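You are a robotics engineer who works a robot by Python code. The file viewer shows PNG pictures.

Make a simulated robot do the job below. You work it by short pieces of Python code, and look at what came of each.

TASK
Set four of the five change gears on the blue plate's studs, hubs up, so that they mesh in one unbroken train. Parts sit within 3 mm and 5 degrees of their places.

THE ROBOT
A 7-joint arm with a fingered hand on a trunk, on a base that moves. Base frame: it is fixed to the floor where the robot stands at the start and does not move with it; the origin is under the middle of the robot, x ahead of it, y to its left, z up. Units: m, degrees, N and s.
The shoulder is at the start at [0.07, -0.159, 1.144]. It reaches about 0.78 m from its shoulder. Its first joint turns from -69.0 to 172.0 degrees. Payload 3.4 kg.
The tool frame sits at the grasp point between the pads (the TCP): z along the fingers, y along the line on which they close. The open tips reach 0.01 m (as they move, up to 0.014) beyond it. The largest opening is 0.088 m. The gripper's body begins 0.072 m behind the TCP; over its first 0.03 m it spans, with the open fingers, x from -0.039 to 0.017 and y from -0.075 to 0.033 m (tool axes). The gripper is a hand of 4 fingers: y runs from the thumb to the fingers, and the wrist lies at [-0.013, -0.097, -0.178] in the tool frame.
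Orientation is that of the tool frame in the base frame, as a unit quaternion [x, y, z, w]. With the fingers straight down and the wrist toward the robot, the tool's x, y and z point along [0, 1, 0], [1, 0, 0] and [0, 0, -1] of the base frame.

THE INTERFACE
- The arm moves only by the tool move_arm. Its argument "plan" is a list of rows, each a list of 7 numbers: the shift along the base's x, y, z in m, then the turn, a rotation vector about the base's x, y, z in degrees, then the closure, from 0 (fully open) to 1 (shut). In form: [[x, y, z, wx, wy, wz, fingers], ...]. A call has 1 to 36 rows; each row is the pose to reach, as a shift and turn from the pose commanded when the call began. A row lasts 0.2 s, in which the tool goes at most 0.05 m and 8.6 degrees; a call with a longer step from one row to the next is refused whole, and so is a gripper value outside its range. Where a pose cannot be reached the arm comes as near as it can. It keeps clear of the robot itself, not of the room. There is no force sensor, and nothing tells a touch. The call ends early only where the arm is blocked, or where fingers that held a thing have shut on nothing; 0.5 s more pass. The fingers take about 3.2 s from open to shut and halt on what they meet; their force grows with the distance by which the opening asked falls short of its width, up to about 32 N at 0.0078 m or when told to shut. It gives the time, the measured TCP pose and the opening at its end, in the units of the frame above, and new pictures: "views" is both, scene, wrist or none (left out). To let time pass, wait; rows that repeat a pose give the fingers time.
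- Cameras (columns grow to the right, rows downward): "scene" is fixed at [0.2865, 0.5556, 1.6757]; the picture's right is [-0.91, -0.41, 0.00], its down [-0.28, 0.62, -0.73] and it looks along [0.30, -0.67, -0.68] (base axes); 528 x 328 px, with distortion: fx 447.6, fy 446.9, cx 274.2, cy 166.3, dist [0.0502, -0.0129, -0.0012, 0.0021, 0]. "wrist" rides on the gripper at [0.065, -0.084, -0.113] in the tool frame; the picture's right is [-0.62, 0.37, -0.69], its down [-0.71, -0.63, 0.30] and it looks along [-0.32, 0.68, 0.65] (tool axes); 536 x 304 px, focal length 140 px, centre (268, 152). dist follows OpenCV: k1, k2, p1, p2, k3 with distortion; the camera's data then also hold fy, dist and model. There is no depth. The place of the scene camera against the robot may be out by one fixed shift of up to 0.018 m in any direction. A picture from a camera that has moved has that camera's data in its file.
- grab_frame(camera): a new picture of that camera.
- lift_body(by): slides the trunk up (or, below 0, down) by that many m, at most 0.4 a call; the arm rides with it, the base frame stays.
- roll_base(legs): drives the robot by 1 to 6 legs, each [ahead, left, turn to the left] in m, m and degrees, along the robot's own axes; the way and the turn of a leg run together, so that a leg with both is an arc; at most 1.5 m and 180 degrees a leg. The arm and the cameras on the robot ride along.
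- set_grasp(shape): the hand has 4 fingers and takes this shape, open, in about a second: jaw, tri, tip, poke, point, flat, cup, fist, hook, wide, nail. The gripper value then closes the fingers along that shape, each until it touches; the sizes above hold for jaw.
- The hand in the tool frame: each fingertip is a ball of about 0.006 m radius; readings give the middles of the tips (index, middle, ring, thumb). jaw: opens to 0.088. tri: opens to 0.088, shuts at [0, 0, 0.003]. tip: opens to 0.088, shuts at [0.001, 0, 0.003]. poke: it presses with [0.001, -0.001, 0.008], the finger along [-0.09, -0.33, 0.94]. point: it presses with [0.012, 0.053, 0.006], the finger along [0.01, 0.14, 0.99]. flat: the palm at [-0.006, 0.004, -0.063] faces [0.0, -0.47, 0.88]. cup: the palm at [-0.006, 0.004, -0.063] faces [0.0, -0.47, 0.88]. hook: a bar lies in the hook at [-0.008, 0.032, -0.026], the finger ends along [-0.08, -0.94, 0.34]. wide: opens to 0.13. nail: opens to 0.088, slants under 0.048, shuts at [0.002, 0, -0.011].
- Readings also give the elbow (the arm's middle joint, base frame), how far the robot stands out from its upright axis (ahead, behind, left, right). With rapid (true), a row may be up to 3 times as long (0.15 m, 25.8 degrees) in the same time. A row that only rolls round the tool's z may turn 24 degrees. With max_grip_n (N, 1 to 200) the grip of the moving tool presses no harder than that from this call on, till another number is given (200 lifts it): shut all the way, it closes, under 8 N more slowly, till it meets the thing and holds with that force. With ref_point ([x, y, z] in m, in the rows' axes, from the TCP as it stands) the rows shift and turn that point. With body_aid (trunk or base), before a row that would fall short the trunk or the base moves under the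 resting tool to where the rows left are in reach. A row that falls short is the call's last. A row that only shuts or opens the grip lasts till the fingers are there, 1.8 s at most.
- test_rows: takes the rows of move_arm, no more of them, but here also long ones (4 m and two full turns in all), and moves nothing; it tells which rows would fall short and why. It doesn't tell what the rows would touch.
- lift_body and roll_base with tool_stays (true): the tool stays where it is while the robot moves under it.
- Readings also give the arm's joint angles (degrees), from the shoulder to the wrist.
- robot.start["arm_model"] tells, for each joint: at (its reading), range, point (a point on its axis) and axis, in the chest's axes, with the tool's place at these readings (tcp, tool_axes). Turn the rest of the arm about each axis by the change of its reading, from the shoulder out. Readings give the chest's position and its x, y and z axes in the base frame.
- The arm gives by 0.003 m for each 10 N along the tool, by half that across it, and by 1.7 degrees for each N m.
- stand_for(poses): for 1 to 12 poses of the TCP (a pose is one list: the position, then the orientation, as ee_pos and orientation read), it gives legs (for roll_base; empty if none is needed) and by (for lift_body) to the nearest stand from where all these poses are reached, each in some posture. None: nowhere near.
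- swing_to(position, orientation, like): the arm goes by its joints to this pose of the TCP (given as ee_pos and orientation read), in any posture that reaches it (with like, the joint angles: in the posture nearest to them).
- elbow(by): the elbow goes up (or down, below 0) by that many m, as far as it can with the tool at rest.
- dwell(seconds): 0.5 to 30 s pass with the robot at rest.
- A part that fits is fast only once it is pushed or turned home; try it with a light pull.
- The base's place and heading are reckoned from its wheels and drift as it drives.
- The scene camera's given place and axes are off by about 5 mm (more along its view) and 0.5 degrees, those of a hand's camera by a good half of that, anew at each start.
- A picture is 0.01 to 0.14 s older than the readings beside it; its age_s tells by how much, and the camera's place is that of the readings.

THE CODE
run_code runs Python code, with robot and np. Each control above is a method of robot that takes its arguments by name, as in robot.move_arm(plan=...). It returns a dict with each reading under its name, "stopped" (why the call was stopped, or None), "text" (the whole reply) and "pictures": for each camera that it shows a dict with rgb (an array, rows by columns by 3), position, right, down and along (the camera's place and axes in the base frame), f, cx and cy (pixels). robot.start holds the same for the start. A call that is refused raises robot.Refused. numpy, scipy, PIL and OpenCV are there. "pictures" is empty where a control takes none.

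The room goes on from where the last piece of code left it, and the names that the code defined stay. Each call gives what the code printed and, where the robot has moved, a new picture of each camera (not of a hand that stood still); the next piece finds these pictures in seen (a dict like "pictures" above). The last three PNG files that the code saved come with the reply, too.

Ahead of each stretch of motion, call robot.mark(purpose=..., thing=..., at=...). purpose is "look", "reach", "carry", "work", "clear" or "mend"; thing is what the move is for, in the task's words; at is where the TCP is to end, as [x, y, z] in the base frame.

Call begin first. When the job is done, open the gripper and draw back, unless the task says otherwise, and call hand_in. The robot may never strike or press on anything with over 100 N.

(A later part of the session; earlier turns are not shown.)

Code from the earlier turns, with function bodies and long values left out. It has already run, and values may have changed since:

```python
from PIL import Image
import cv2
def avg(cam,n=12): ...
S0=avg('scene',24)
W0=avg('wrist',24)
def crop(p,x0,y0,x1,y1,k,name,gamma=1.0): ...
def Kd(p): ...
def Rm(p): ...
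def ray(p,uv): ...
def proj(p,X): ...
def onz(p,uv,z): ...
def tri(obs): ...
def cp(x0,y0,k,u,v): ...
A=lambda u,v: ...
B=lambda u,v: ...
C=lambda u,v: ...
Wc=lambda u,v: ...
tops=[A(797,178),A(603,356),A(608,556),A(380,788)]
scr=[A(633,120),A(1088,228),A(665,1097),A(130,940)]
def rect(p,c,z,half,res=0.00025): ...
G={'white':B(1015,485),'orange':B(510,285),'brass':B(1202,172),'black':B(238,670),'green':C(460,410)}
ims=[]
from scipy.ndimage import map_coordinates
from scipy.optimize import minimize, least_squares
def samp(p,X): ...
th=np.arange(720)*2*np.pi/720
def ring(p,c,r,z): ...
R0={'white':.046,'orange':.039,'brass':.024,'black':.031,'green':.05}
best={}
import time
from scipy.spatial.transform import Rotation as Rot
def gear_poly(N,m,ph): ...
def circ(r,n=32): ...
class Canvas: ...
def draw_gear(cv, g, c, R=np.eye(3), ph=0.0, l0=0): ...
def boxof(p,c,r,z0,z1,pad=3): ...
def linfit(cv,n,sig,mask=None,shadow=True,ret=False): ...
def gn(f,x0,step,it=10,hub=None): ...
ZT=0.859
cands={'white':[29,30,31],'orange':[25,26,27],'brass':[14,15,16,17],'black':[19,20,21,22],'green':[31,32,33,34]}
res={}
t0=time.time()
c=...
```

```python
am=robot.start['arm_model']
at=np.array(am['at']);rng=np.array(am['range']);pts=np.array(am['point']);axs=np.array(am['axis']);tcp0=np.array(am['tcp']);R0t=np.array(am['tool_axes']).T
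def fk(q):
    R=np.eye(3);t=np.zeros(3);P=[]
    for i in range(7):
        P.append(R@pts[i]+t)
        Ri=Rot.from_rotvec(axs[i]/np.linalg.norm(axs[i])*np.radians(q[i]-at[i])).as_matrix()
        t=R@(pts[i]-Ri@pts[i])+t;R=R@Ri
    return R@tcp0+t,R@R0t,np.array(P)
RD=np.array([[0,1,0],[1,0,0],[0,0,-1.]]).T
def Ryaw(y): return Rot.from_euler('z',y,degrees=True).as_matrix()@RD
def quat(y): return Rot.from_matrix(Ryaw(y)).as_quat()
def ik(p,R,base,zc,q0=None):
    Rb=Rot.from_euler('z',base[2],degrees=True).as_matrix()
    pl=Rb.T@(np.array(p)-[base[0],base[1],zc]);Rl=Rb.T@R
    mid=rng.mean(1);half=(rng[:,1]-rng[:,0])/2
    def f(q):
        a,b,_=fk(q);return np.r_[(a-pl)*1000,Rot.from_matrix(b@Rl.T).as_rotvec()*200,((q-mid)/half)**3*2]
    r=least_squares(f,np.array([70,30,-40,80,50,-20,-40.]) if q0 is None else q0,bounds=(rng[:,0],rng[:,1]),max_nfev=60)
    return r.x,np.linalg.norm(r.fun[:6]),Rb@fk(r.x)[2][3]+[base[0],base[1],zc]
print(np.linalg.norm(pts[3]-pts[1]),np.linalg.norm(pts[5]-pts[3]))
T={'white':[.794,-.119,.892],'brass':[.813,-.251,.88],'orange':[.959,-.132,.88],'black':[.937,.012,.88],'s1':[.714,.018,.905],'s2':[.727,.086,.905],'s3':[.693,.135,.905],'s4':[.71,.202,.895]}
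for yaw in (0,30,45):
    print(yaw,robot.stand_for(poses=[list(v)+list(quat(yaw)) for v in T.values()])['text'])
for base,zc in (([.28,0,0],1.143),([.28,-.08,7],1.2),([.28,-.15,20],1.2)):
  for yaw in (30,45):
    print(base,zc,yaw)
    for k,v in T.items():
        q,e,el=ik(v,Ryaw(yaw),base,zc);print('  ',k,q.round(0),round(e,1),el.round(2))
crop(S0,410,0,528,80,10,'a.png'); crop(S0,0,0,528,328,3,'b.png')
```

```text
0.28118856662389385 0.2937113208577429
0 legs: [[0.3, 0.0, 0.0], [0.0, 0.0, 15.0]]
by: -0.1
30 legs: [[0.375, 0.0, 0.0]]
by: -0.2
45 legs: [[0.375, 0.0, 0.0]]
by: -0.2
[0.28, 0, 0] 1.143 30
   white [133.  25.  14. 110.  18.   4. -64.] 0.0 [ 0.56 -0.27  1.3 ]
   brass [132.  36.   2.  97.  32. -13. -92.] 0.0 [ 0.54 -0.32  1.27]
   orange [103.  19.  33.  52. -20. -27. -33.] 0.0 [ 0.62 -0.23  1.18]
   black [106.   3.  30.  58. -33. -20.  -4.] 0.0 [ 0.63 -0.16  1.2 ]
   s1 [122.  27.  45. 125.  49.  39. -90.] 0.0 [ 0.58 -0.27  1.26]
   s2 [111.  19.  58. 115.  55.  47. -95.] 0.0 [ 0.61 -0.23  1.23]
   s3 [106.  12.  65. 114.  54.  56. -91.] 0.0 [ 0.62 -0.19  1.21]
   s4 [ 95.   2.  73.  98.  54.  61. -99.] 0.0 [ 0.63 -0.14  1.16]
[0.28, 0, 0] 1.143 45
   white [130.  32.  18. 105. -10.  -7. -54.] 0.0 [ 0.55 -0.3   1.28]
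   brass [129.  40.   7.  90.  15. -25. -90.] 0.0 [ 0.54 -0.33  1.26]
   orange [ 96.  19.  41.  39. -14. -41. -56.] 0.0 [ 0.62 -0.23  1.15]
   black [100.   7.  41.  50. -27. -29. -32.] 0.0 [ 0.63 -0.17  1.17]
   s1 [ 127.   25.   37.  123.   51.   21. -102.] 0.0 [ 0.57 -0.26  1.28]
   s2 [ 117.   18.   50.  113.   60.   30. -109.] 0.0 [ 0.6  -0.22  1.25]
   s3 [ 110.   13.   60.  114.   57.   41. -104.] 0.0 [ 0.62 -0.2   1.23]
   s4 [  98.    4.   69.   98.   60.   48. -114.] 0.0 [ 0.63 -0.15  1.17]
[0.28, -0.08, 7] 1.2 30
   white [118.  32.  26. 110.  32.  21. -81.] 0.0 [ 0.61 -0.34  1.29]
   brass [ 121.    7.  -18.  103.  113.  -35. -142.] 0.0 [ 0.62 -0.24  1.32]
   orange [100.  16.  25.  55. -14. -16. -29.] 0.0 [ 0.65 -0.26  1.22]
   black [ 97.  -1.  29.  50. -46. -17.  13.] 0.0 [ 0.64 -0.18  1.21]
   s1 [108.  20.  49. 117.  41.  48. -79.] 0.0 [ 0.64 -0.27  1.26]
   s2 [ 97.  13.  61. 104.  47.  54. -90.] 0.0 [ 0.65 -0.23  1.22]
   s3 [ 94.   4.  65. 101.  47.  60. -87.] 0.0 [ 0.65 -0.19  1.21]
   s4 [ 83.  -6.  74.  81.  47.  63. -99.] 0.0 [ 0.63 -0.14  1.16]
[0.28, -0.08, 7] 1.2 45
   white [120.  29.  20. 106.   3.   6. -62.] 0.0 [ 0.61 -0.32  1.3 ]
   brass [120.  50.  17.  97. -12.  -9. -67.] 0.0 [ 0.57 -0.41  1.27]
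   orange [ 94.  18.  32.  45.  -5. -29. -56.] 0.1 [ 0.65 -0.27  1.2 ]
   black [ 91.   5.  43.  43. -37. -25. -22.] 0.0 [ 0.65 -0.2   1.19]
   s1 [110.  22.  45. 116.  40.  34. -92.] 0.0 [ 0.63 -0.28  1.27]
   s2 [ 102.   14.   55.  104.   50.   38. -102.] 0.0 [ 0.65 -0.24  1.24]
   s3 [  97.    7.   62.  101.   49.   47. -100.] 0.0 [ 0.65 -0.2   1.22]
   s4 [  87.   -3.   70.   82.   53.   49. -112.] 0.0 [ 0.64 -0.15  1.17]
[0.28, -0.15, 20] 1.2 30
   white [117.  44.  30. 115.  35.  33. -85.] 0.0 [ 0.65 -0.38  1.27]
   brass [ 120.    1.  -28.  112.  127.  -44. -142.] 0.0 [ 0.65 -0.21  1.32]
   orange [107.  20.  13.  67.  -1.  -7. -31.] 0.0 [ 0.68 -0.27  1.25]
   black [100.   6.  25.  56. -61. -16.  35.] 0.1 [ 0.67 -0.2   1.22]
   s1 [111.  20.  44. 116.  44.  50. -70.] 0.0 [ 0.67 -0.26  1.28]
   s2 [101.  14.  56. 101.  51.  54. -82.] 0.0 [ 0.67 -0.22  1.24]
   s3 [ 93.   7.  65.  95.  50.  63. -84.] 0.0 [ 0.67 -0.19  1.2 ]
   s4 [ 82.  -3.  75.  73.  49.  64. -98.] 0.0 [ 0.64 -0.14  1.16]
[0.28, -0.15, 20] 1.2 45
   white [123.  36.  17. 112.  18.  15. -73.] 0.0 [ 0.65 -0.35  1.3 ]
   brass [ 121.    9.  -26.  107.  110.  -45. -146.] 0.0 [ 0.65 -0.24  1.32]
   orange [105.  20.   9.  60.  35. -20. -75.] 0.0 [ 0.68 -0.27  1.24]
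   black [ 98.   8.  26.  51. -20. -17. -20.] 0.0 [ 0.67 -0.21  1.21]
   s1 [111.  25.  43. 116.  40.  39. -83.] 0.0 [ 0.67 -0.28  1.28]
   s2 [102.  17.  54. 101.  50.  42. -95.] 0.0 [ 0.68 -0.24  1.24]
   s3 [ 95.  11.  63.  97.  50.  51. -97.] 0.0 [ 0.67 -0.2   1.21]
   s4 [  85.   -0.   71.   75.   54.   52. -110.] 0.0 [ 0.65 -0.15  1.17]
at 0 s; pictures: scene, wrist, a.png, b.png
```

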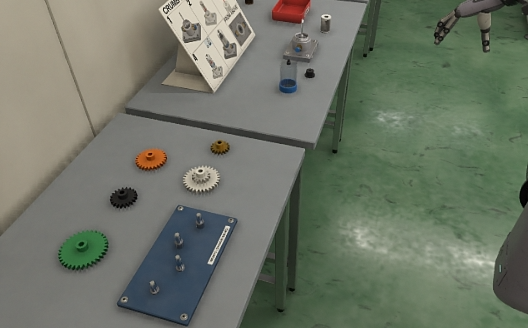

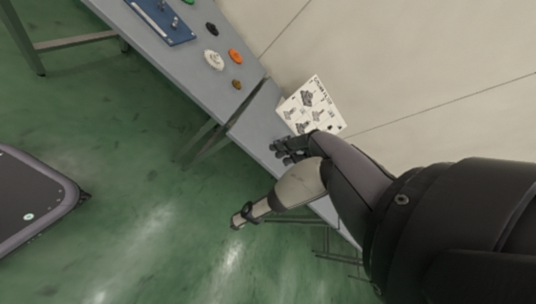

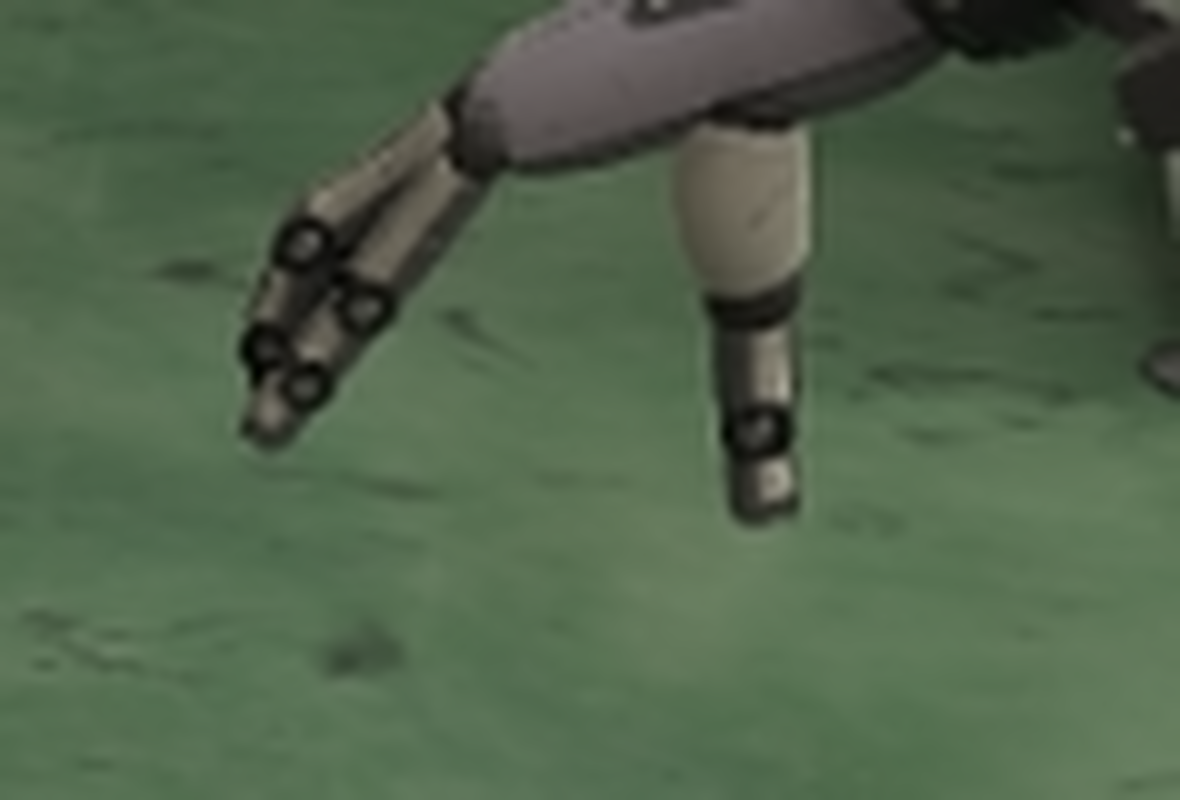

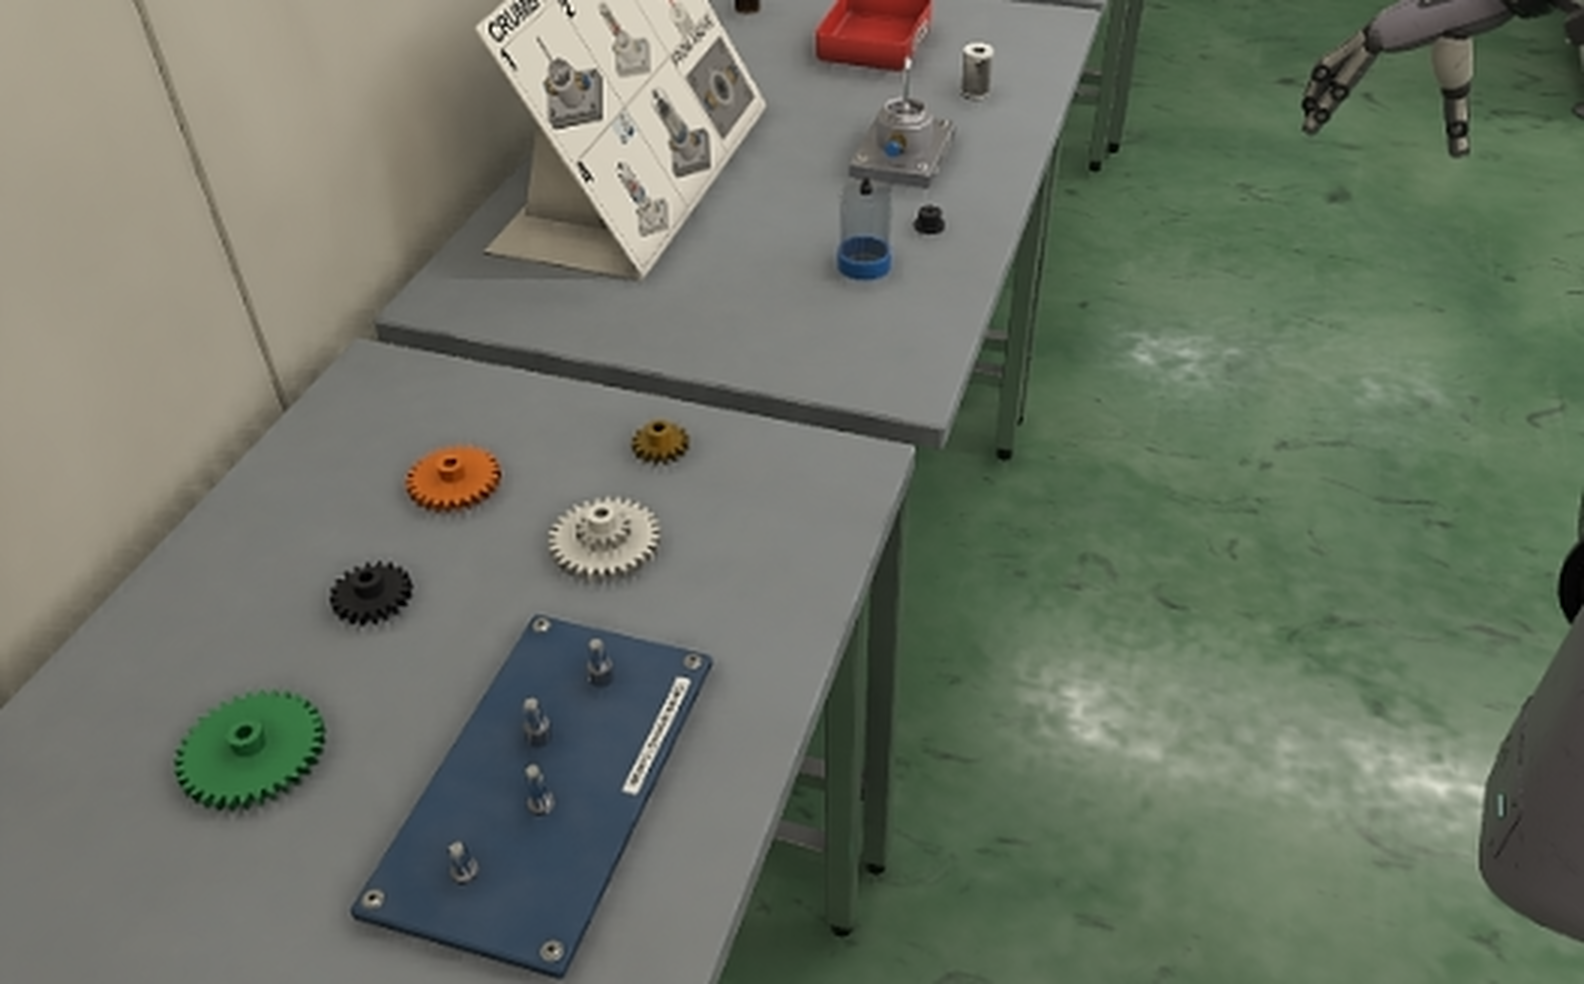

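```python
print('legs',onz(S0,[280,310],0),onz(S0,[292,289],0),onz(W0,[41,75],0),onz(W0,[124,52],0))
print('base corner',onz(W0,[90,196],0.03),onz(W0,[78,192],0.15))
print('table edge',onz(S0,[304,150],.859),onz(S0,[236,327],.859))
```

```text
legs [ 0.6491 -0.3135  0.    ] [ 0.6412 -0.4229  0.    ] [0.5568 0.5201 0.    ] [1.0671 0.5858 0.    ]
base corner [ 0.2167 -0.169   0.03  ] [ 0.2057 -0.141   0.15  ]
table edge [ 0.5961 -0.3415  0.859 ] [0.5264 0.1991 0.859 ]
at 0 s; pictures: none, as the robot has not moved
```

```python
LOG=[]
def show(r):
    for k in ('stopped','t','ee_pos','orientation','width','fingertips','joint angles','elbow','robot x, y, heading','chest position'): print(k,r.get(k))
W0['rd']={k:v for k,v in robot.start.items() if k not in('pictures','arm_model')}
robot.mark(purpose='reach',thing='white compound change gear',at=[0.794,-0.119,0.895])
r=robot.roll_base(legs=[[0.29,0,0]]);show(r)
r=robot.set_grasp(shape='tri');print(r['text'])
last=r
```

```text
stopped None
t 3.4
ee_pos [0.5732, -0.4266, 1.1997]
orientation [0.707, 0.707, 0.001, 0.0]
width 0.0877
fingertips [[0.005, 0.0483, 0.0017], [-0.0088, 0.0497, 0.0024], [-0.0229, 0.0499, -0.0006], [0.0001, -0.0498, 0.0001]]
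joint angles [164.8, -7.8, -80.3, 107.8, 54.6, -76.5, -92.3]
elbow [0.4346, -0.1531, 1.4132]
robot x, y, heading [0.2864, -0.0007, -0.1]
chest position [0.2879, -0.0026, 1.1439]
t: 4.3
ee_pos: [0.5723, -0.4287, 1.2007]
orientation: [0.707, 0.707, 0.001, 0.0]
width: 0.0866
shape: tri
fingertips: [[0.0071, 0.0483, 0.0021], [-0.0074, 0.0504, 0.0036], [-0.0217, -0.006, -0.0446], [0.0001, -0.0498, 0.0001]]
joint angles: [164.8, -7.8, -80.3, 107.8, 54.6, -76.5, -92.3]
elbow: [0.4346, -0.1531, 1.4132]
trunk travel left (down, up): [-0.766, 0.074]
robot x, y, heading: [0.2865, -0.0007, -0.1]
stands out: [0.35, 0.225, 0.224, 0.476]
chest position: [0.2873, -0.0029, 1.1432]
chest axes: [[1.0, -0.0005, 0.0001], [0.0005, 1.0, 0.0013], [-0.0001, -0.0013, 1.0]]
at 4 s; pictures: scene, wrist
```

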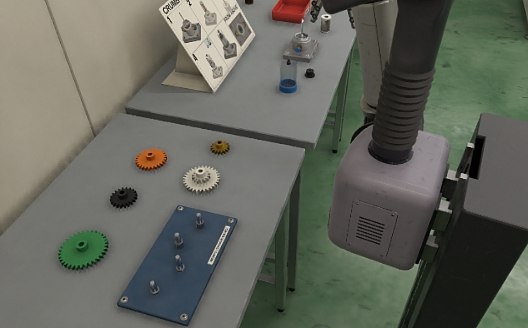

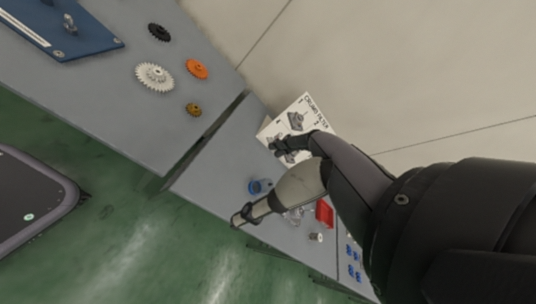

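```python
VW=[W0];VS=[S0]
def snap(r,n=16,ns=6):
    w=avg('wrist',n);s_=avg('scene',ns)
    w['rd']={k:v for k,v in r.items() if k!='pictures'}; w['cmd']=(cmdP.copy(),cmdR.copy()); s_['rd']=w['rd'];s_['cmd']=w['cmd']
    VW.append(w);VS.append(s_);print('view',len(VW)-1);return w,s_
cmdP=np.array([0.5728,-0.4276,1.2002]);cmdR=Rot.from_quat(last['orientation']).as_matrix();cmdG=0.
W1,S1=snap(last)
from scipy.interpolate import PchipInterpolator
def mkrows(wps,R1=None,g=None,v=0.04,gspan=(0,1),rspan=(0,1),nmin=1,ease=True):
    P=np.vstack([cmdP]+[np.array(w,float) for w in wps]); R1=cmdR if R1 is None else R1; g=cmdG if g is None else g
    d=np.r_[0,np.cumsum(np.linalg.norm(np.diff(P,axis=0),axis=1)+1e-7)]
    sp=PchipInterpolator(d/d[-1],P,axis=0); rv=Rot.from_matrix(R1@cmdR.T).as_rotvec(degrees=True)
    n=nmin
    while True:
        u=np.arange(1,n+1)/n; s=0.25*u+0.75*(3*u*u-2*u**3) if ease else u
        fr=np.clip((s-rspan[0])/(rspan[1]-rspan[0]),0,1);fg=np.clip((u-gspan[0])/(gspan[1]-gspan[0]),0,1)
        rows=np.c_[sp(s)-cmdP,fr[:,None]*rv,cmdG+(g-cmdG)*fg]
        D=np.diff(np.vstack([np.zeros(6),rows[:,:6]]),axis=0)
        if np.linalg.norm(D[:,:3],axis=1).max()<=v and np.linalg.norm(D[:,3:],axis=1).max()<=7:break
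        n+=1
    return rows
def run(rows,**kw):
    global cmdP,cmdR,cmdG,last
    rows=np.array(rows,float)
    r=robot.move_arm(plan=rows.tolist(),**kw);last=r
    cmdP=cmdP+rows[-1,:3];cmdR=Rot.from_rotvec(rows[-1,3:6],degrees=True).as_matrix()@cmdR;cmdG=rows[-1,6]
    print('cmd',cmdP,'meas-cmd mm',(np.array(r['ee_pos'])-cmdP)*1000,'rot',(Rot.from_quat(r['orientation'])*Rot.from_matrix(cmdR).inv()).as_rotvec(degrees=True).round(2))
    show(r);LOG.append((cmdP.copy(),cmdR.copy(),{k:v for k,v in r.items() if k!='pictures'}));return r
rows=mkrows([[0.76,-0.16,1.03],[0.794,-0.119,0.945]],Ryaw(40),0.45,v=.045)
print(len(rows));print(robot.test_rows(plan=rows.tolist())['text'])
```

```text
view 1
15
would fall short: row 5, 6, 7, 8, 9, 10, 11, 12, 13, 14, 15 (row 5: the arm would meet the robot's body; short by 0.04 m and 3.0 degrees; another posture of the arm reaches the last pose; with body_aid the robot looks for a place from which the rows are in reach)
fingertips at the last pose, as now bent (base frame): [[0.827, -0.081, 0.944], [0.837, -0.091, 0.943], [0.803, -0.137, 0.99], [0.756, -0.15, 0.945]]
at 4 s; pictures: scene, wrist
```

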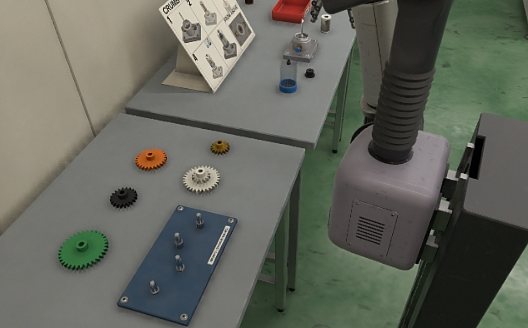

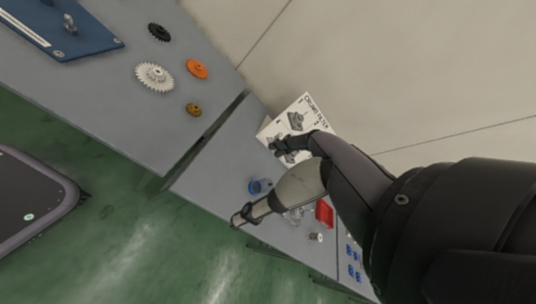

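```python
for wps,yaw,rs in (([[0.72,-0.38,1.12],[0.79,-0.2,1.02],[0.794,-0.119,0.945]],40,(0,1)),([[0.72,-0.38,1.12],[0.79,-0.2,1.02],[0.794,-0.119,0.945]],40,(0,.5)),([[0.70,-0.38,1.06],[0.79,-0.2,0.99],[0.794,-0.119,0.945]],40,(0,.6)),([[0.68,-0.33,1.06],[0.794,-0.119,0.945]],40,(0,.6))):
    rows=mkrows(wps,Ryaw(yaw),0.45,v=.045,rspan=rs)
    r=robot.test_rows(plan=rows.tolist());print(len(rows),r['text'])
print(r.keys())
```

```text
17 every row is in reach
fingertips at the last pose, as now bent (base frame): [[0.827, -0.081, 0.944], [0.837, -0.091, 0.943], [0.803, -0.137, 0.99], [0.756, -0.15, 0.945]]
17 every row is in reach
fingertips at the last pose, as now bent (base frame): [[0.827, -0.081, 0.944], [0.837, -0.091, 0.943], [0.803, -0.137, 0.99], [0.756, -0.15, 0.945]]
17 every row is in reach
fingertips at the last pose, as now bent (base frame): [[0.827, -0.081, 0.944], [0.837, -0.091, 0.943], [0.803, -0.137, 0.99], [0.756, -0.15, 0.945]]
14 every row is in reach
fingertips at the last pose, as now bent (base frame): [[0.827, -0.081, 0.944], [0.837, -0.091, 0.943], [0.803, -0.137, 0.99], [0.756, -0.15, 0.945]]
dict_keys(['stopped', 'text', 'every row is in reach', 'fingertips at the last pose, as now bent (base frame)', 'pictures'])
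at 4 s; pictures: scene, wrist
```

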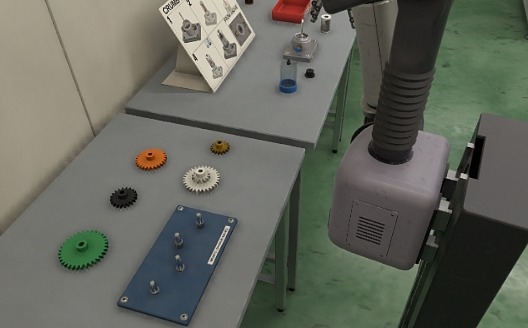

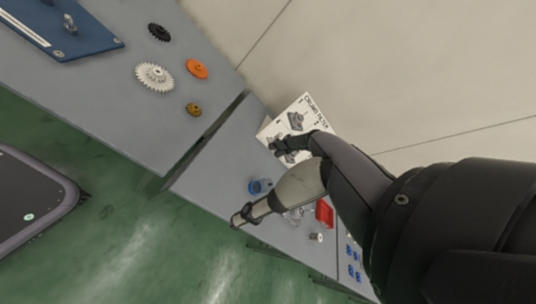

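```python
rows=mkrows([[0.69,-0.33,1.07],[0.794,-0.119,0.945]],Ryaw(40),0.45,v=.045,rspan=(0,.7))
t=robot.test_rows(plan=rows.tolist())['text'];print(t)
if t.startswith('every'):
    robot.mark(purpose='reach',thing='white compound change gear',at=[0.794,-0.119,0.895])
    r=run(rows);W,S=snap(r)
    crop(W,0,0,536,304,3,'a.png');crop(S,130,60,330,240,6,'b.png')
```

```text
every row is in reach
fingertips at the last pose, as now bent (base frame): [[0.827, -0.081, 0.944], [0.837, -0.091, 0.943], [0.803, -0.137, 0.99], [0.756, -0.15, 0.945]]
cmd [ 0.794 -0.119  0.945] meas-cmd mm [0.6 0.2 0.1] rot [ 0.05  0.1  -0.05]
stopped None
t 8.2
ee_pos [0.7946, -0.1188, 0.9451]
orientation [0.423, 0.906, 0.0, -0.001]
width 0.0475
fingertips [[0.0072, 0.0301, 0.0046], [-0.0074, 0.0304, 0.0029], [-0.0211, -0.0062, -0.0461], [0.0003, -0.0298, 0.0025]]
joint angles [142.1, -10.2, -12.4, 110.6, 90.3, -38.0, -118.4]
elbow [0.5466, -0.1169, 1.3444]
robot x, y, heading [0.2865, -0.0007, -0.1]
chest position [0.2885, -0.0021, 1.1427]
view 2
at 8 s; pictures: scene, wrist, a.png, b.png
```

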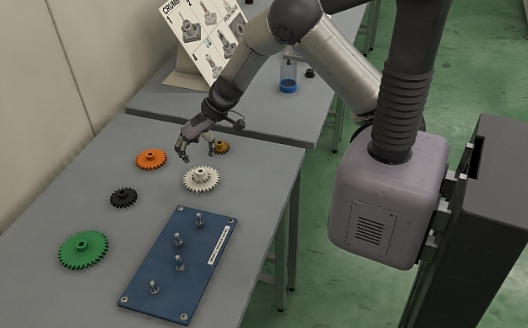

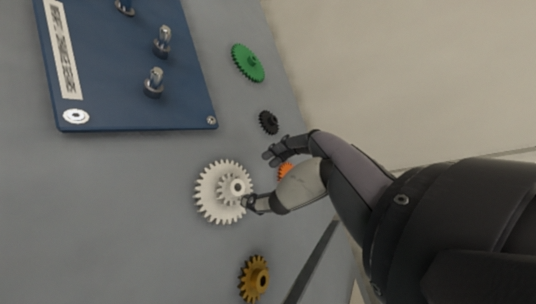

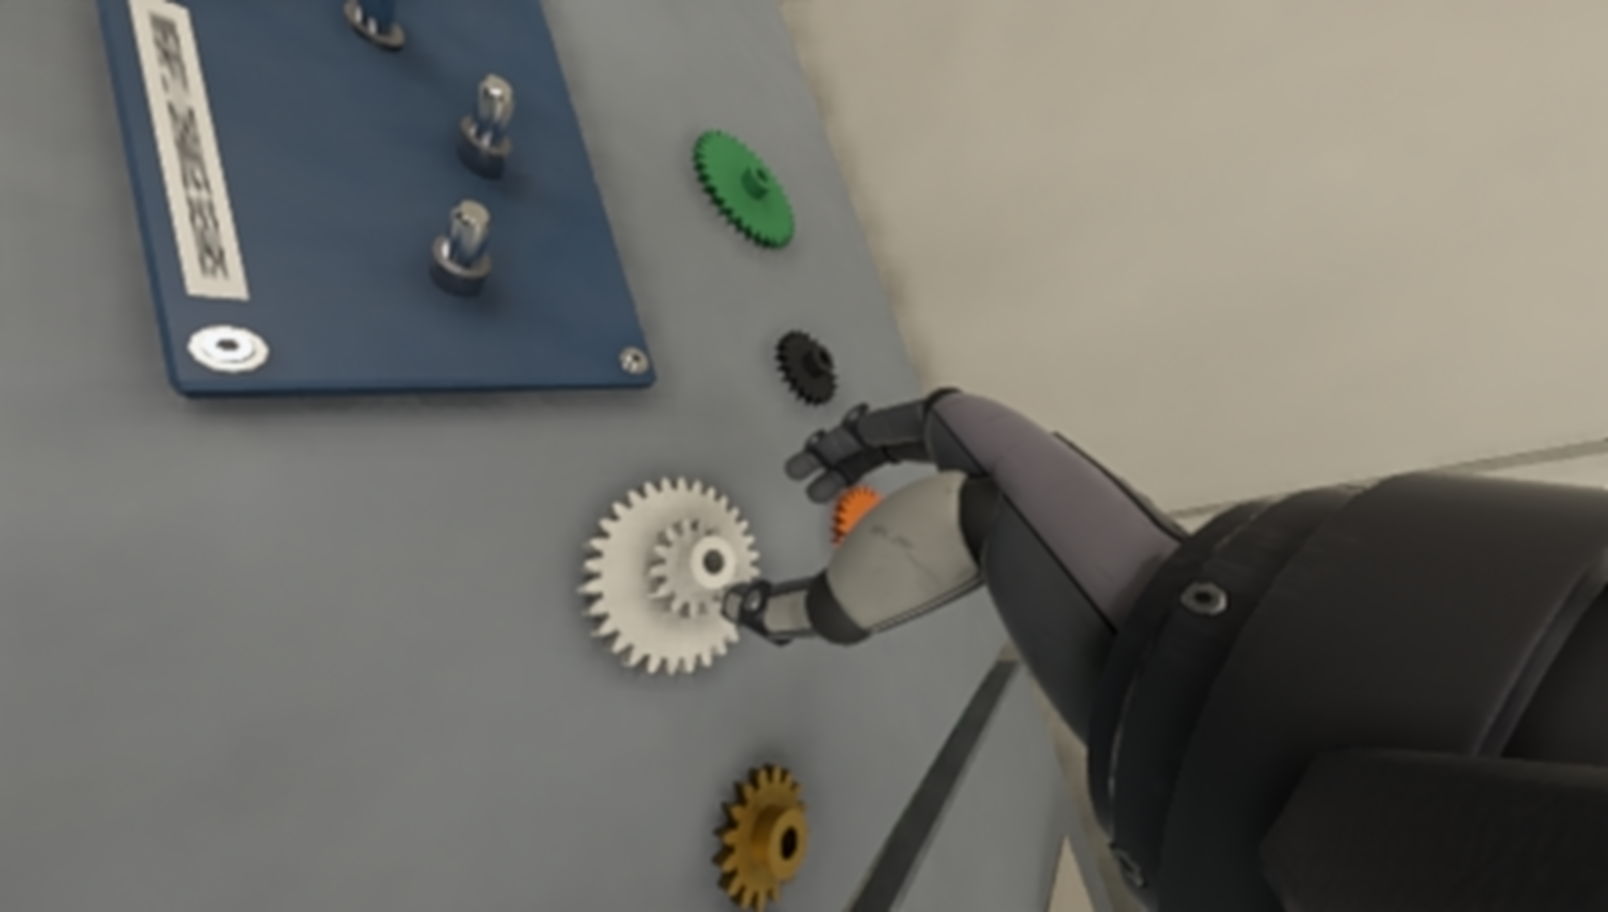

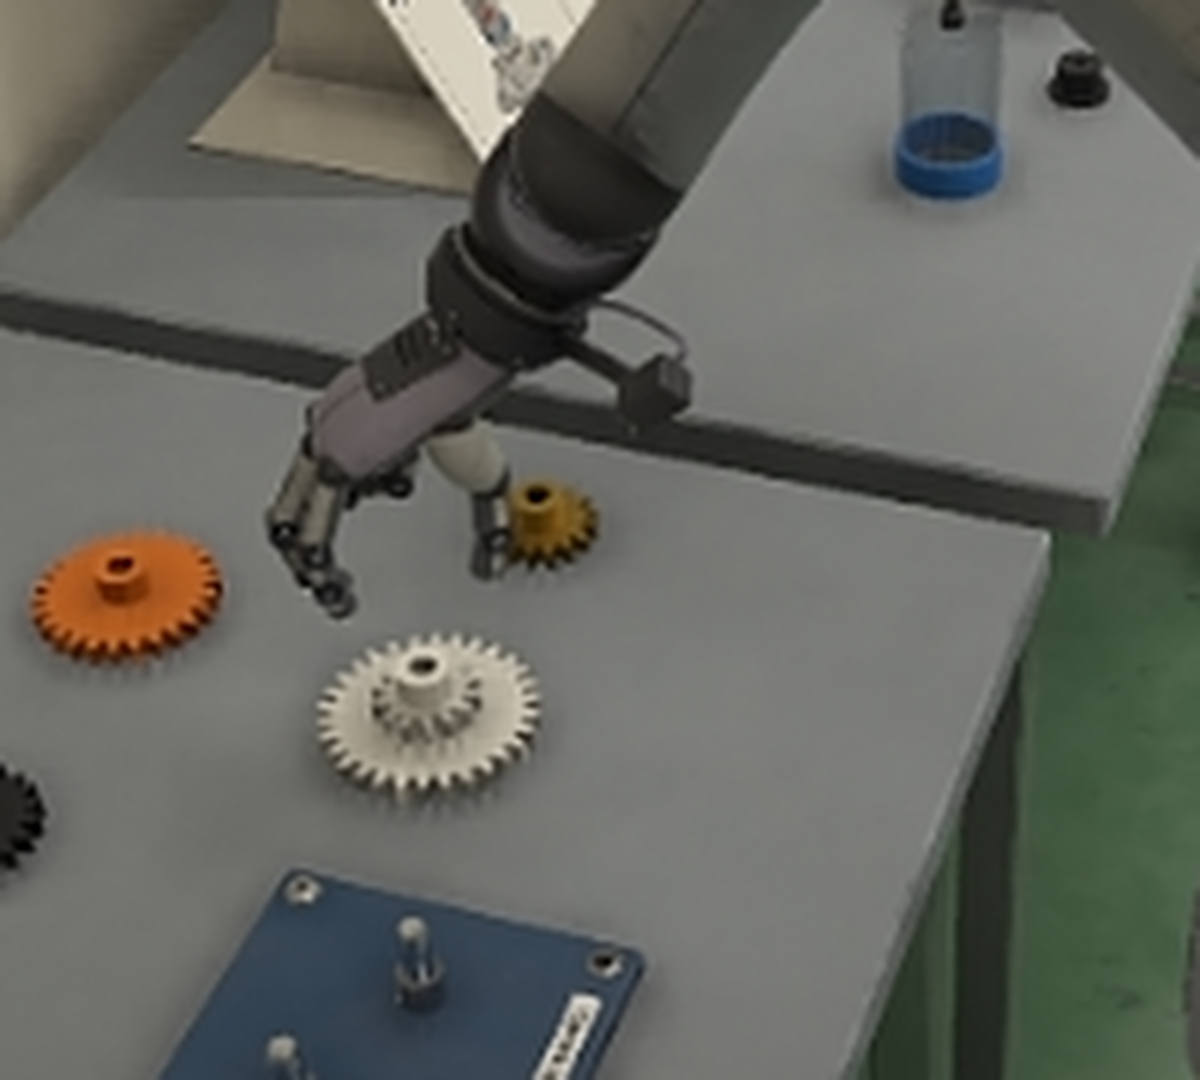

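```python
crop(W,185,125,305,235,10,'a.png');crop(W,105,0,195,110,10,'b.png');crop(S,170,125,235,200,14,'c.png')
rd=W['rd'];Rt=Rot.from_quat(rd['orientation']).as_matrix();tips=np.array(rd['fingertips'])@Rt.T+rd['ee_pos']
print((proj(W,tips)-[185,125]+.5)*10,(proj(S,tips)-[170,125]+.5)*14)
for w in VW:
    rd=w['rd'];Rt=Rot.from_quat(rd['orientation']).as_matrix();print(Rt.T@(w['position']-rd['ee_pos']),(Rm(w)@Rt).ravel(),w['f'])
```

```text
[[ 797.9638  320.676 ]
 [ 881.0187  397.0547]
 [1228.5084  652.4041]
 [ 612.9932  779.5981]] [[225.7457 518.7957]
 [211.487  458.2808]
 [374.0944 157.7388]
 [558.9371 422.4008]]
[ 0.0656 -0.0822 -0.1124] [-0.6203  0.3694 -0.6919 -0.7143 -0.6304  0.3038 -0.324   0.6827  0.6549] 139.9
[ 0.0672 -0.081  -0.1121] [-0.6215  0.3696 -0.6907 -0.7136 -0.631   0.3045 -0.3233  0.6821  0.6559] 139.9
[ 0.064  -0.0823 -0.1129] [-0.6203  0.3694 -0.6919 -0.7148 -0.6295  0.3047 -0.323   0.6836  0.6545] 139.9
at 8 s; pictures: a.png, b.png, c.png
```

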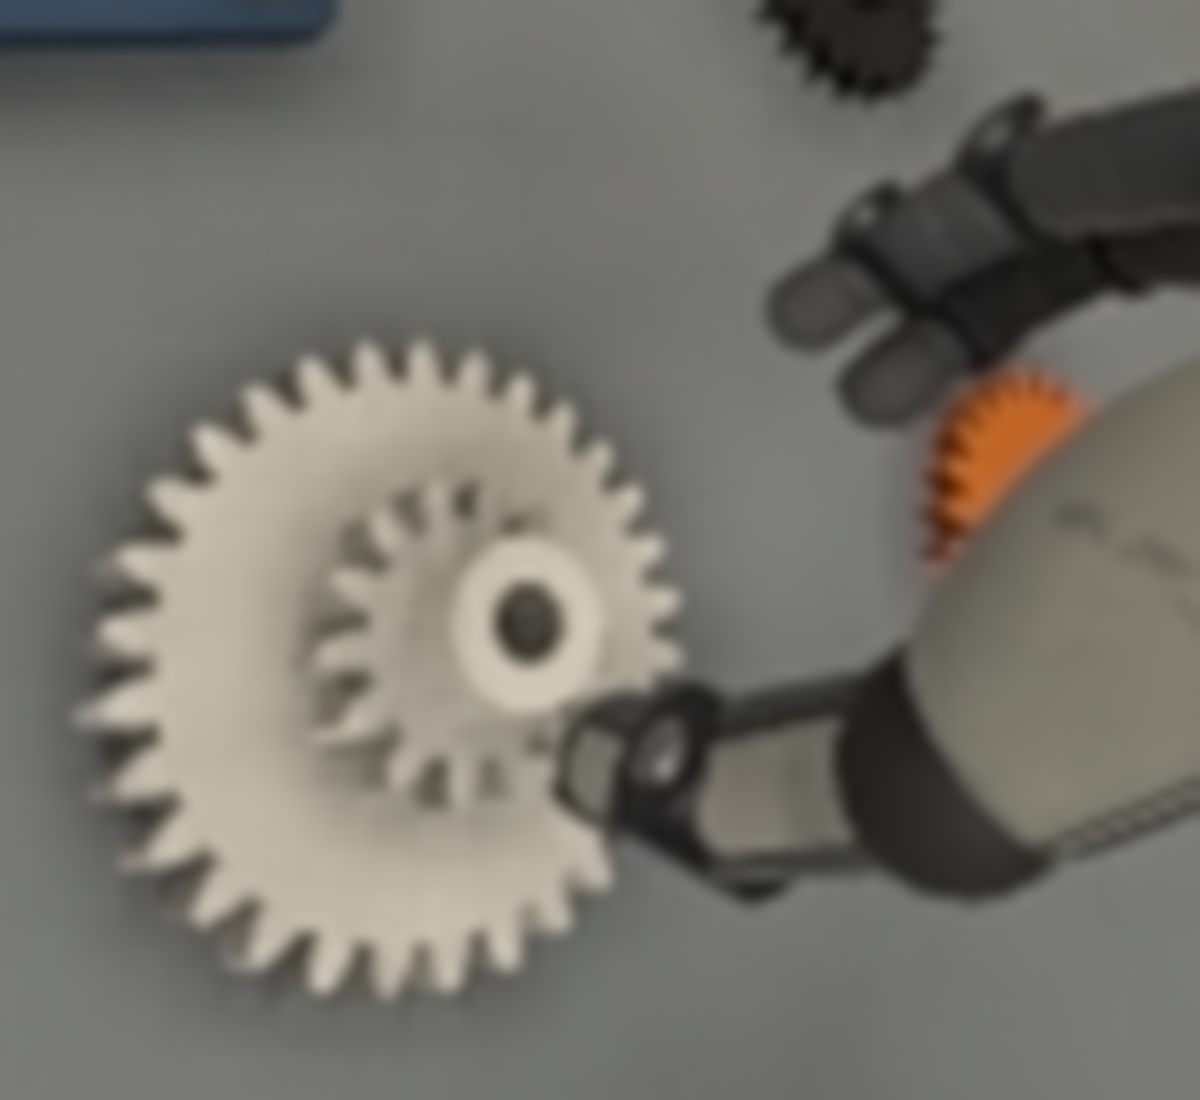

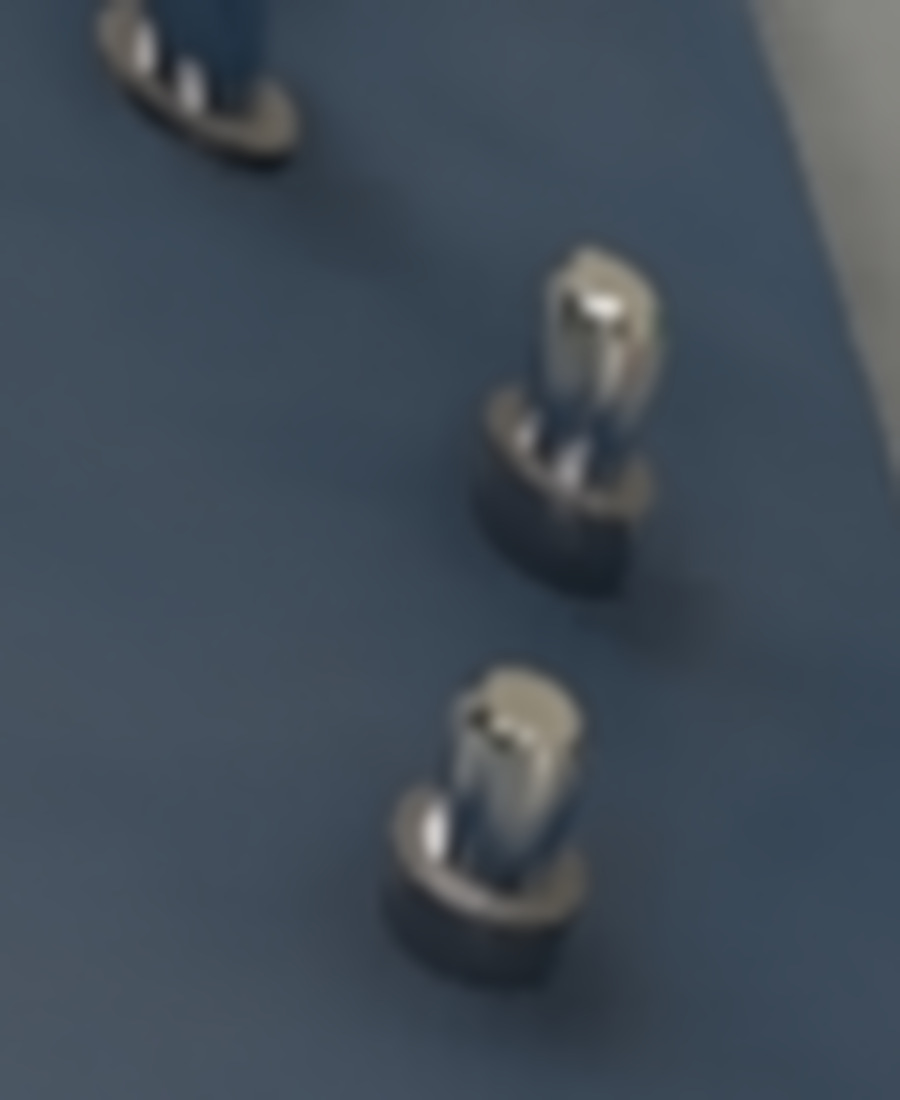

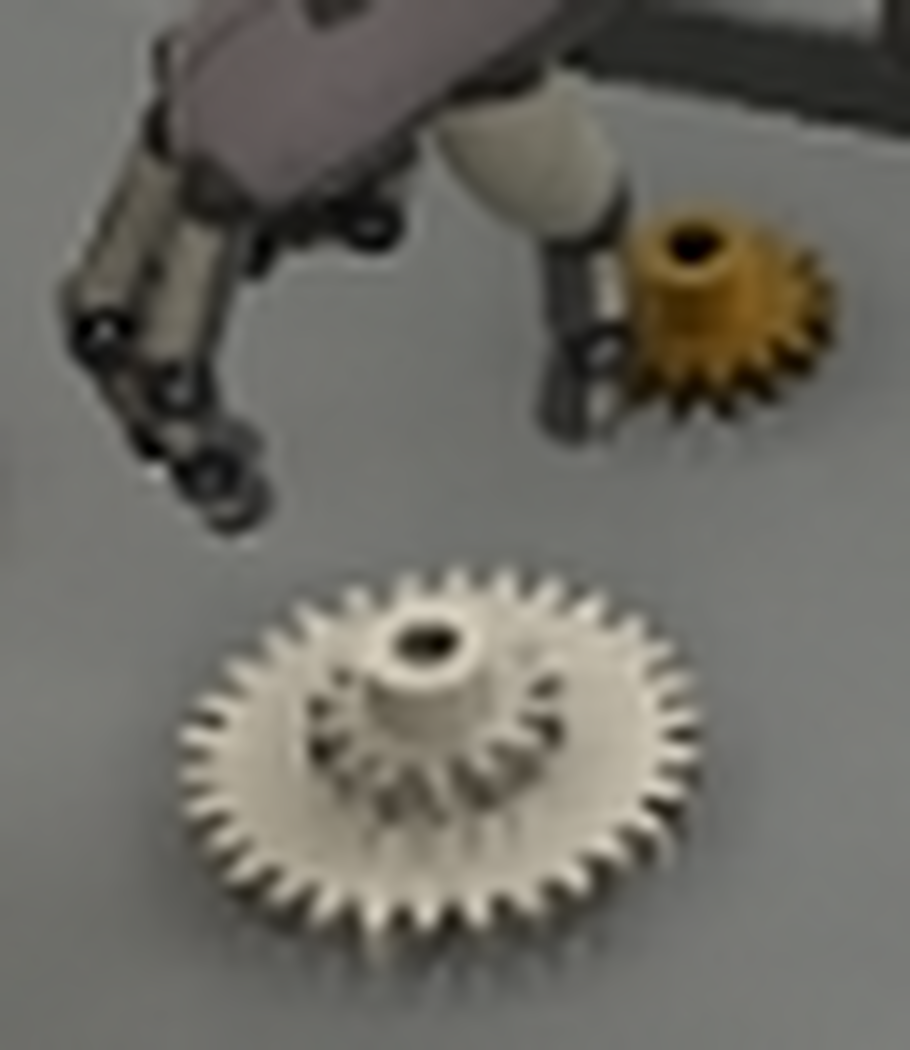

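```python
TP=dict(wf=0.95,wp=0.70,wa=0.28,ha=1.0,hf=1.25)
def gear_poly(N,m,ph):
    rp=m*N/2
    hw=[(rp-TP['hf']*m,TP['wf']*m),(rp,TP['wp']*m),(rp+TP['ha']*m,TP['wa']*m)]
    p_=np.array([(r,-w) for r,w in hw]+[(r,w) for r,w in hw[::-1]]); a=ph+np.arange(N)*2*np.pi/N
    x=np.cos(a)[:,None]*p_[:,0]-np.sin(a)[:,None]*p_[:,1]; y=np.sin(a)[:,None]*p_[:,0]+np.cos(a)[:,None]*p_[:,1]
    return np.c_[x.ravel(),y.ravel()]
def polymask(p,polys):
    m=np.ones(p['rgb'].shape[:2],np.uint8)
    for q in polys: cv2.fillPoly(m,[np.round(np.array(q)).astype(np.int32)],0)
    return m.astype(bool)
def sub(m,b): return None if m is None else m[b[1]:b[3],b[0]:b[2]]
def side(lst,name,k=6):
    H=max(a.shape[0] for a in lst)
    im=np.hstack([np.pad(a,((0,H-a.shape[0]),(0,1),(0,0))) for a in lst]).astype(np.float32)
    Image.fromarray(np.clip(cv2.resize(im,None,fx=k,fy=k,interpolation=cv2.INTER_CUBIC),0,255).astype(np.uint8)).save(name)
W2=VW[2];S2=VS[2]
W2['mask']=polymask(W2,[[(238,196),(245,192),(270,189),(279,178),(300,157),(320,160),(320,220),(258,217),(238,207)],[(259,153),(288,132),(320,125),(320,160),(281,163),(272,170)]])
c=np.array([.794,-.119,ZT]);box=boxof(W2,c,.052,ZT,ZT+.02)
for N2 in (12,13,14):
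    def f(x,ret=False):
        g=dict(N=30,m=.003,t=.010,H=x[4],rh=x[5],rb=x[6],N2=N2,t2=x[7],ph2=x[8])
        TP.update(wf=x[10],wp=x[11],wa=x[12],hf=x[13])
        cv=Canvas(W2,box);draw_gear(cv,g,x[:3],ph=x[3]);return linfit(cv,8,x[9],mask=sub(W2['mask'],box),ret=ret)
    x=np.array([.794,-.119,ZT,.1655,.037,.0115,.0055,.022,0,.7,.95,.7,.28,1.25])
    x[:2]=onz(W2,cp(185,125,10,528,624),ZT+.037)[:2]
    phs=np.arange(10)/10*2*np.pi/N2;e=[np.mean(f(np.r_[x[:8],q,x[9:]])**2) for q in phs];x[8]=phs[np.argmin(e)]
    x,e=gn(f,x,[3e-4,3e-4,5e-4,.01,5e-4,3e-4,3e-4,5e-4,.02,.05,.05,.05,.05,.05],14)
    print(N2,e,x);res['w',N2]=x
    if N2==13: side(f(x,True),'a.png',9)
```

```text
12 9.571199198148854 [ 0.803  -0.1213  0.8497  0.1621  0.0358  0.0114  0.0056  0.0143  0.2394  0.7356  1.4303  0.768   0.9463  1.8306]
13 8.264536743469703 [ 0.8027 -0.1212  0.8503  0.1632  0.0357  0.0114  0.0056  0.0189  0.4536  0.6439  1.1306  0.7909  0.7477  1.3988]
14 7.480340105204557 [ 0.7997 -0.1213  0.8556  0.1627  0.0349  0.0113  0.0054  0.0213  0.1774  0.574   0.9513  0.7553 -0.2905  1.676 ]
at 8 s; pictures: a.png
```

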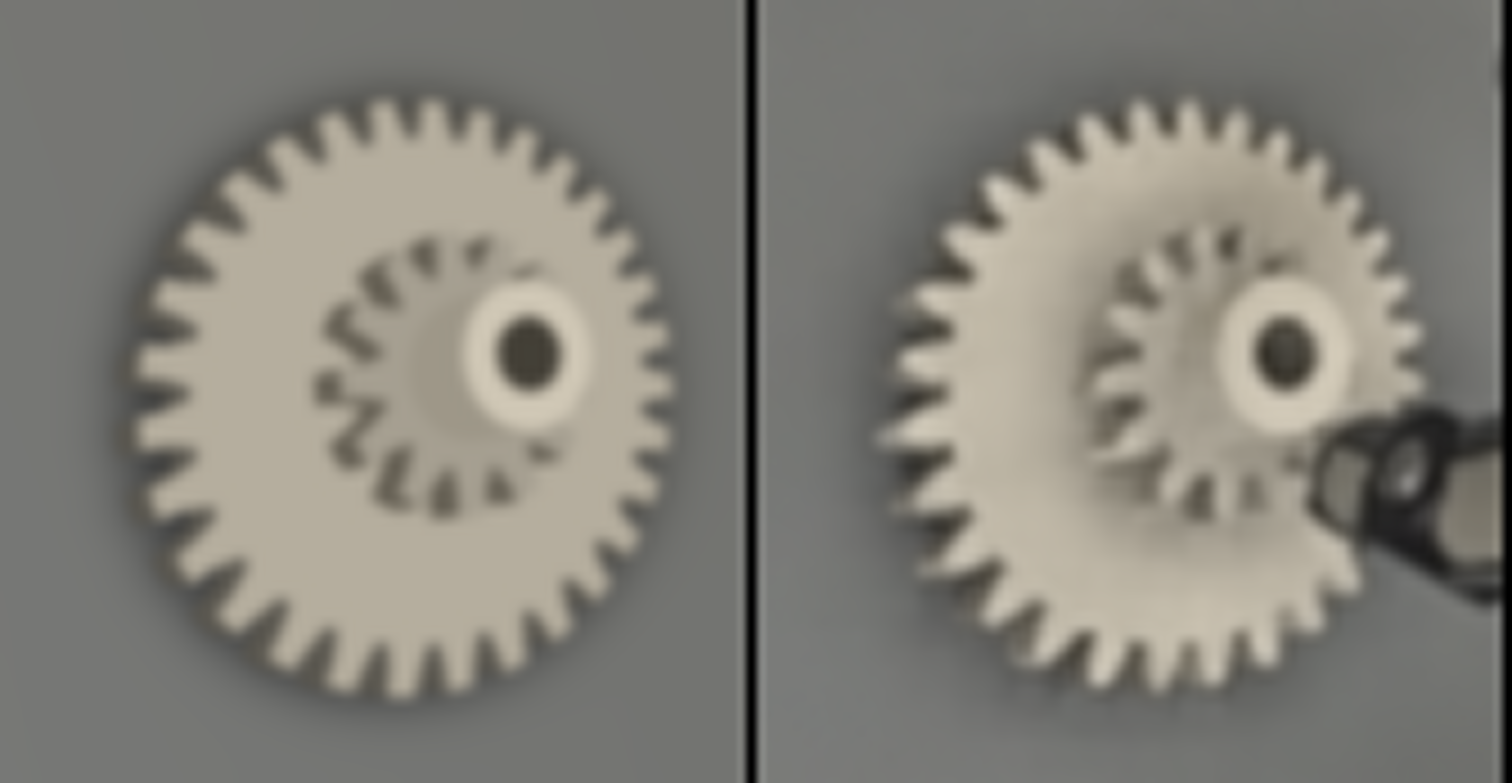

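```python
import scipy.sparse as sps
_idx={}
class Canvas:
    def __init__(s,p,box,ss=8,duv=(0,0)):
        s.p=p;s.box=np.array(box);s.ss=ss;s.h=box[3]-box[1];s.w=box[2]-box[0];s.duv=np.array(duv)
        s.L=np.zeros((s.h*ss,s.w*ss),np.int32);s.names={'bg':0};s.lut=[(0,0,1.)];s.n=1
    def lab(s,**kw):
        for k,v in kw.items(): s.lut.append((s.n,s.names.setdefault(k,len(s.names)),v))
        s.n+=1;return s.n-1
    def px(s,X):
        uv=proj(s.p,X)+s.duv; return np.round(((uv-s.box[:2]+.5)*s.ss-.5)*16).astype(np.int32)
    def poly(s,X,lab): cv2.fillPoly(s.L,[s.px(X)],int(lab),shift=4)
    def flat(s,xy,z,c,R,lab): s.poly(np.c_[xy,np.full(len(xy),z)]@R.T+c,lab)
    def prism(s,xy,z0,z1,c,R,name,xy1=None,h2=True):
        if xy1 is None: xy1=xy
        X0=np.c_[xy,np.full(len(xy),z0)]@R.T+c; X1=np.c_[xy1,np.full(len(xy),z1)]@R.T+c
        e=np.roll(xy,-1,0)-xy;az=np.arctan2(-e[:,0],e[:,1])
        n3=np.cross(np.roll(X0,-1,0)-X0,X1-X0);v=s.p['position']-(X0+np.roll(X1,-1,0))/2
        a=s.px(X0);b=s.px(X1);Q=np.stack([a,np.roll(a,-1,0),np.roll(b,-1,0),b],1)
        for k in ('s0','s1','s2')+(('s3','s4') if h2 else ()): s.names.setdefault(name+k,len(s.names))
        vis=(n3*v).sum(1)>0
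        for i in np.argsort(-np.linalg.norm(v,axis=1)):
            if vis[i]:
                d={name+'s0':1,name+'s1':np.cos(az[i]),name+'s2':np.sin(az[i])}
                if h2:d.update({name+'s3':np.cos(2*az[i]),name+'s4':np.sin(2*az[i])})
                cv2.fillConvexPoly(s.L,Q[i],s.lab(**d),shift=4)
        cv2.fillPoly(s.L,[b],s.lab(**{name+'T':1}),shift=4)
    def basis(s,sig):
        key=(s.h,s.w,s.ss)
        if key not in _idx:
            yy,xx=np.mgrid[:s.h*s.ss,:s.w*s.ss];k=s.ss//2;_idx[key]=np.argsort(((yy//k)*2*s.w+xx//k).ravel(),kind='stable')
        k2=(s.ss//2)**2;Lr=s.L.ravel()[_idx[key]]
        M=sps.csr_matrix((np.full(len(Lr),1/k2,np.float32),Lr,np.arange(0,len(Lr)+1,k2)),shape=(4*s.h*s.w,s.n))
        U=np.zeros((s.n,len(s.names)),np.float32)
        for i,j,v in s.lut:U[i,j]=v
        m=(M@U).reshape(2*s.h,2*s.w,-1)
        m=cv2.GaussianBlur(m,(9,9),2*sig,borderType=cv2.BORDER_REPLICATE).reshape(2*s.h,2*s.w,-1)
        return m.reshape(s.h,2,s.w,2,-1).mean((1,3))
def rings(cv,r0,r1,z,c,R,name):
    for u in np.linspace(1,0.1,8):
        cv.flat(circ(r0+(r1-r0)*u),z,c,R,cv.lab(**{name+'T':1,name+'r1':1-u,name+'r2':(1-u)**2}))
def draw_gear(cv,g,c,R=np.eye(3),ph=0.,nm='g'):
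    c=np.array(c,float); t=g['t']; z=t;m=g['m']
    cv.prism(gear_poly(g['N'],m,ph),0,t,c,R,nm+'a')
    rings(cv,g['rh'] if not g.get('N2') else m*g['N2']/2,m*(g['N']/2-1.5),t,c,R,nm+'a')
    if g.get('N2'):
        z=g['t2']; cv.prism(gear_poly(g['N2'],m,ph+g['ph2']),t,z,c,R,nm+'b');rings(cv,g['rh'],m*(g['N2']/2-1.4),z,c,R,nm+'b')
    cv.prism(circ(g['rh']),z,g['H'],c,R,nm+'h',h2=False)
    cv.flat(circ(g['rb']),g['H'],c,R,cv.lab(**{nm+'bore':1}))
def linfit(cv,sig,mask=None,shadow=True,ret=False):
    Bs=cv.basis(sig); b=cv.box; I=cv.p['rgb'][b[1]:b[3],b[0]:b[2]].astype(float)
    h,w=I.shape[:2]; yy,xx=np.mgrid[-1:1:h*1j,-1:1:w*1j]
    bgs=[j for k,j in cv.names.items() if k in('bg','plT')]
    ex=[]
    for k,j in cv.names.items():
        if j in bgs or k.endswith('aT'): ex+=[Bs[...,j]*xx,Bs[...,j]*yy]
    if shadow:
        sh=cv2.GaussianBlur(1-Bs[...,bgs].sum(-1),(0,0),3.0)
        for j in bgs: ex+=[Bs[...,j]*sh,Bs[...,j]*sh*yy,Bs[...,j]*sh*xx]
    M=np.concatenate([Bs,np.stack(ex,-1)],-1).reshape(h*w,-1); Y=I.reshape(-1,3)
    wv=np.ones(h*w) if mask is None else mask.ravel().astype(float)
    Mw=M*wv[:,None]
    co=np.linalg.solve(Mw.T@Mw+1e-2*np.eye(M.shape[1]),Mw.T@(Y*wv[:,None]))
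    if ret: return (M@co).reshape(h,w,3)*(.5+.5*wv.reshape(h,w,1)),I
    return ((M@co-Y)*wv[:,None]).ravel()
t0=time.time()
for N2 in (13,14):
    def f(x,ret=False):
        g=dict(N=30,m=.003,t=x[14],H=x[4],rh=x[5],rb=x[6],N2=N2,t2=x[7],ph2=x[8])
        TP.update(wf=x[10],wp=x[11],wa=x[12],hf=x[13])
        cv=Canvas(W2,box);draw_gear(cv,g,x[:3],ph=x[3]);return linfit(cv,x[9],mask=sub(W2['mask'],box),ret=ret)
    x=np.array([.801,-.1213,.853,.1625,.036,.0115,.0055,.022,0,.6,.95,.7,.28,1.25,.01])
    phs=np.arange(10)/10*2*np.pi/N2;e=[np.mean(f(np.r_[x[:8],q,x[9:]])**2) for q in phs];x[8]=phs[np.argmin(e)]
    x,e=gn(f,x,[3e-4,3e-4,5e-4,.01,5e-4,3e-4,3e-4,5e-4,.02,.05,.05,.05,.05,.05,5e-4],14)
    print(N2,e,x,time.time()-t0);res['w',N2]=x
    side(f(x,True),f'a{N2}.png',9)
```

```text
13 5.695663003836537 [ 0.8021 -0.1212  0.8526  0.1626  0.0345  0.0116  0.0056  0.0169  0.4517  0.6093  1.0381  0.7229  0.2977  1.6933  0.0092] 3.3430356979370117
14 5.661451859056112 [ 0.8016 -0.1212  0.854   0.1629  0.0338  0.0116  0.0055  0.0198  0.1731  0.5866  0.8529  0.7588  0.0971  1.4896  0.0086] 10.782698154449463
at 8 s; pictures: a13.png, a14.png
```

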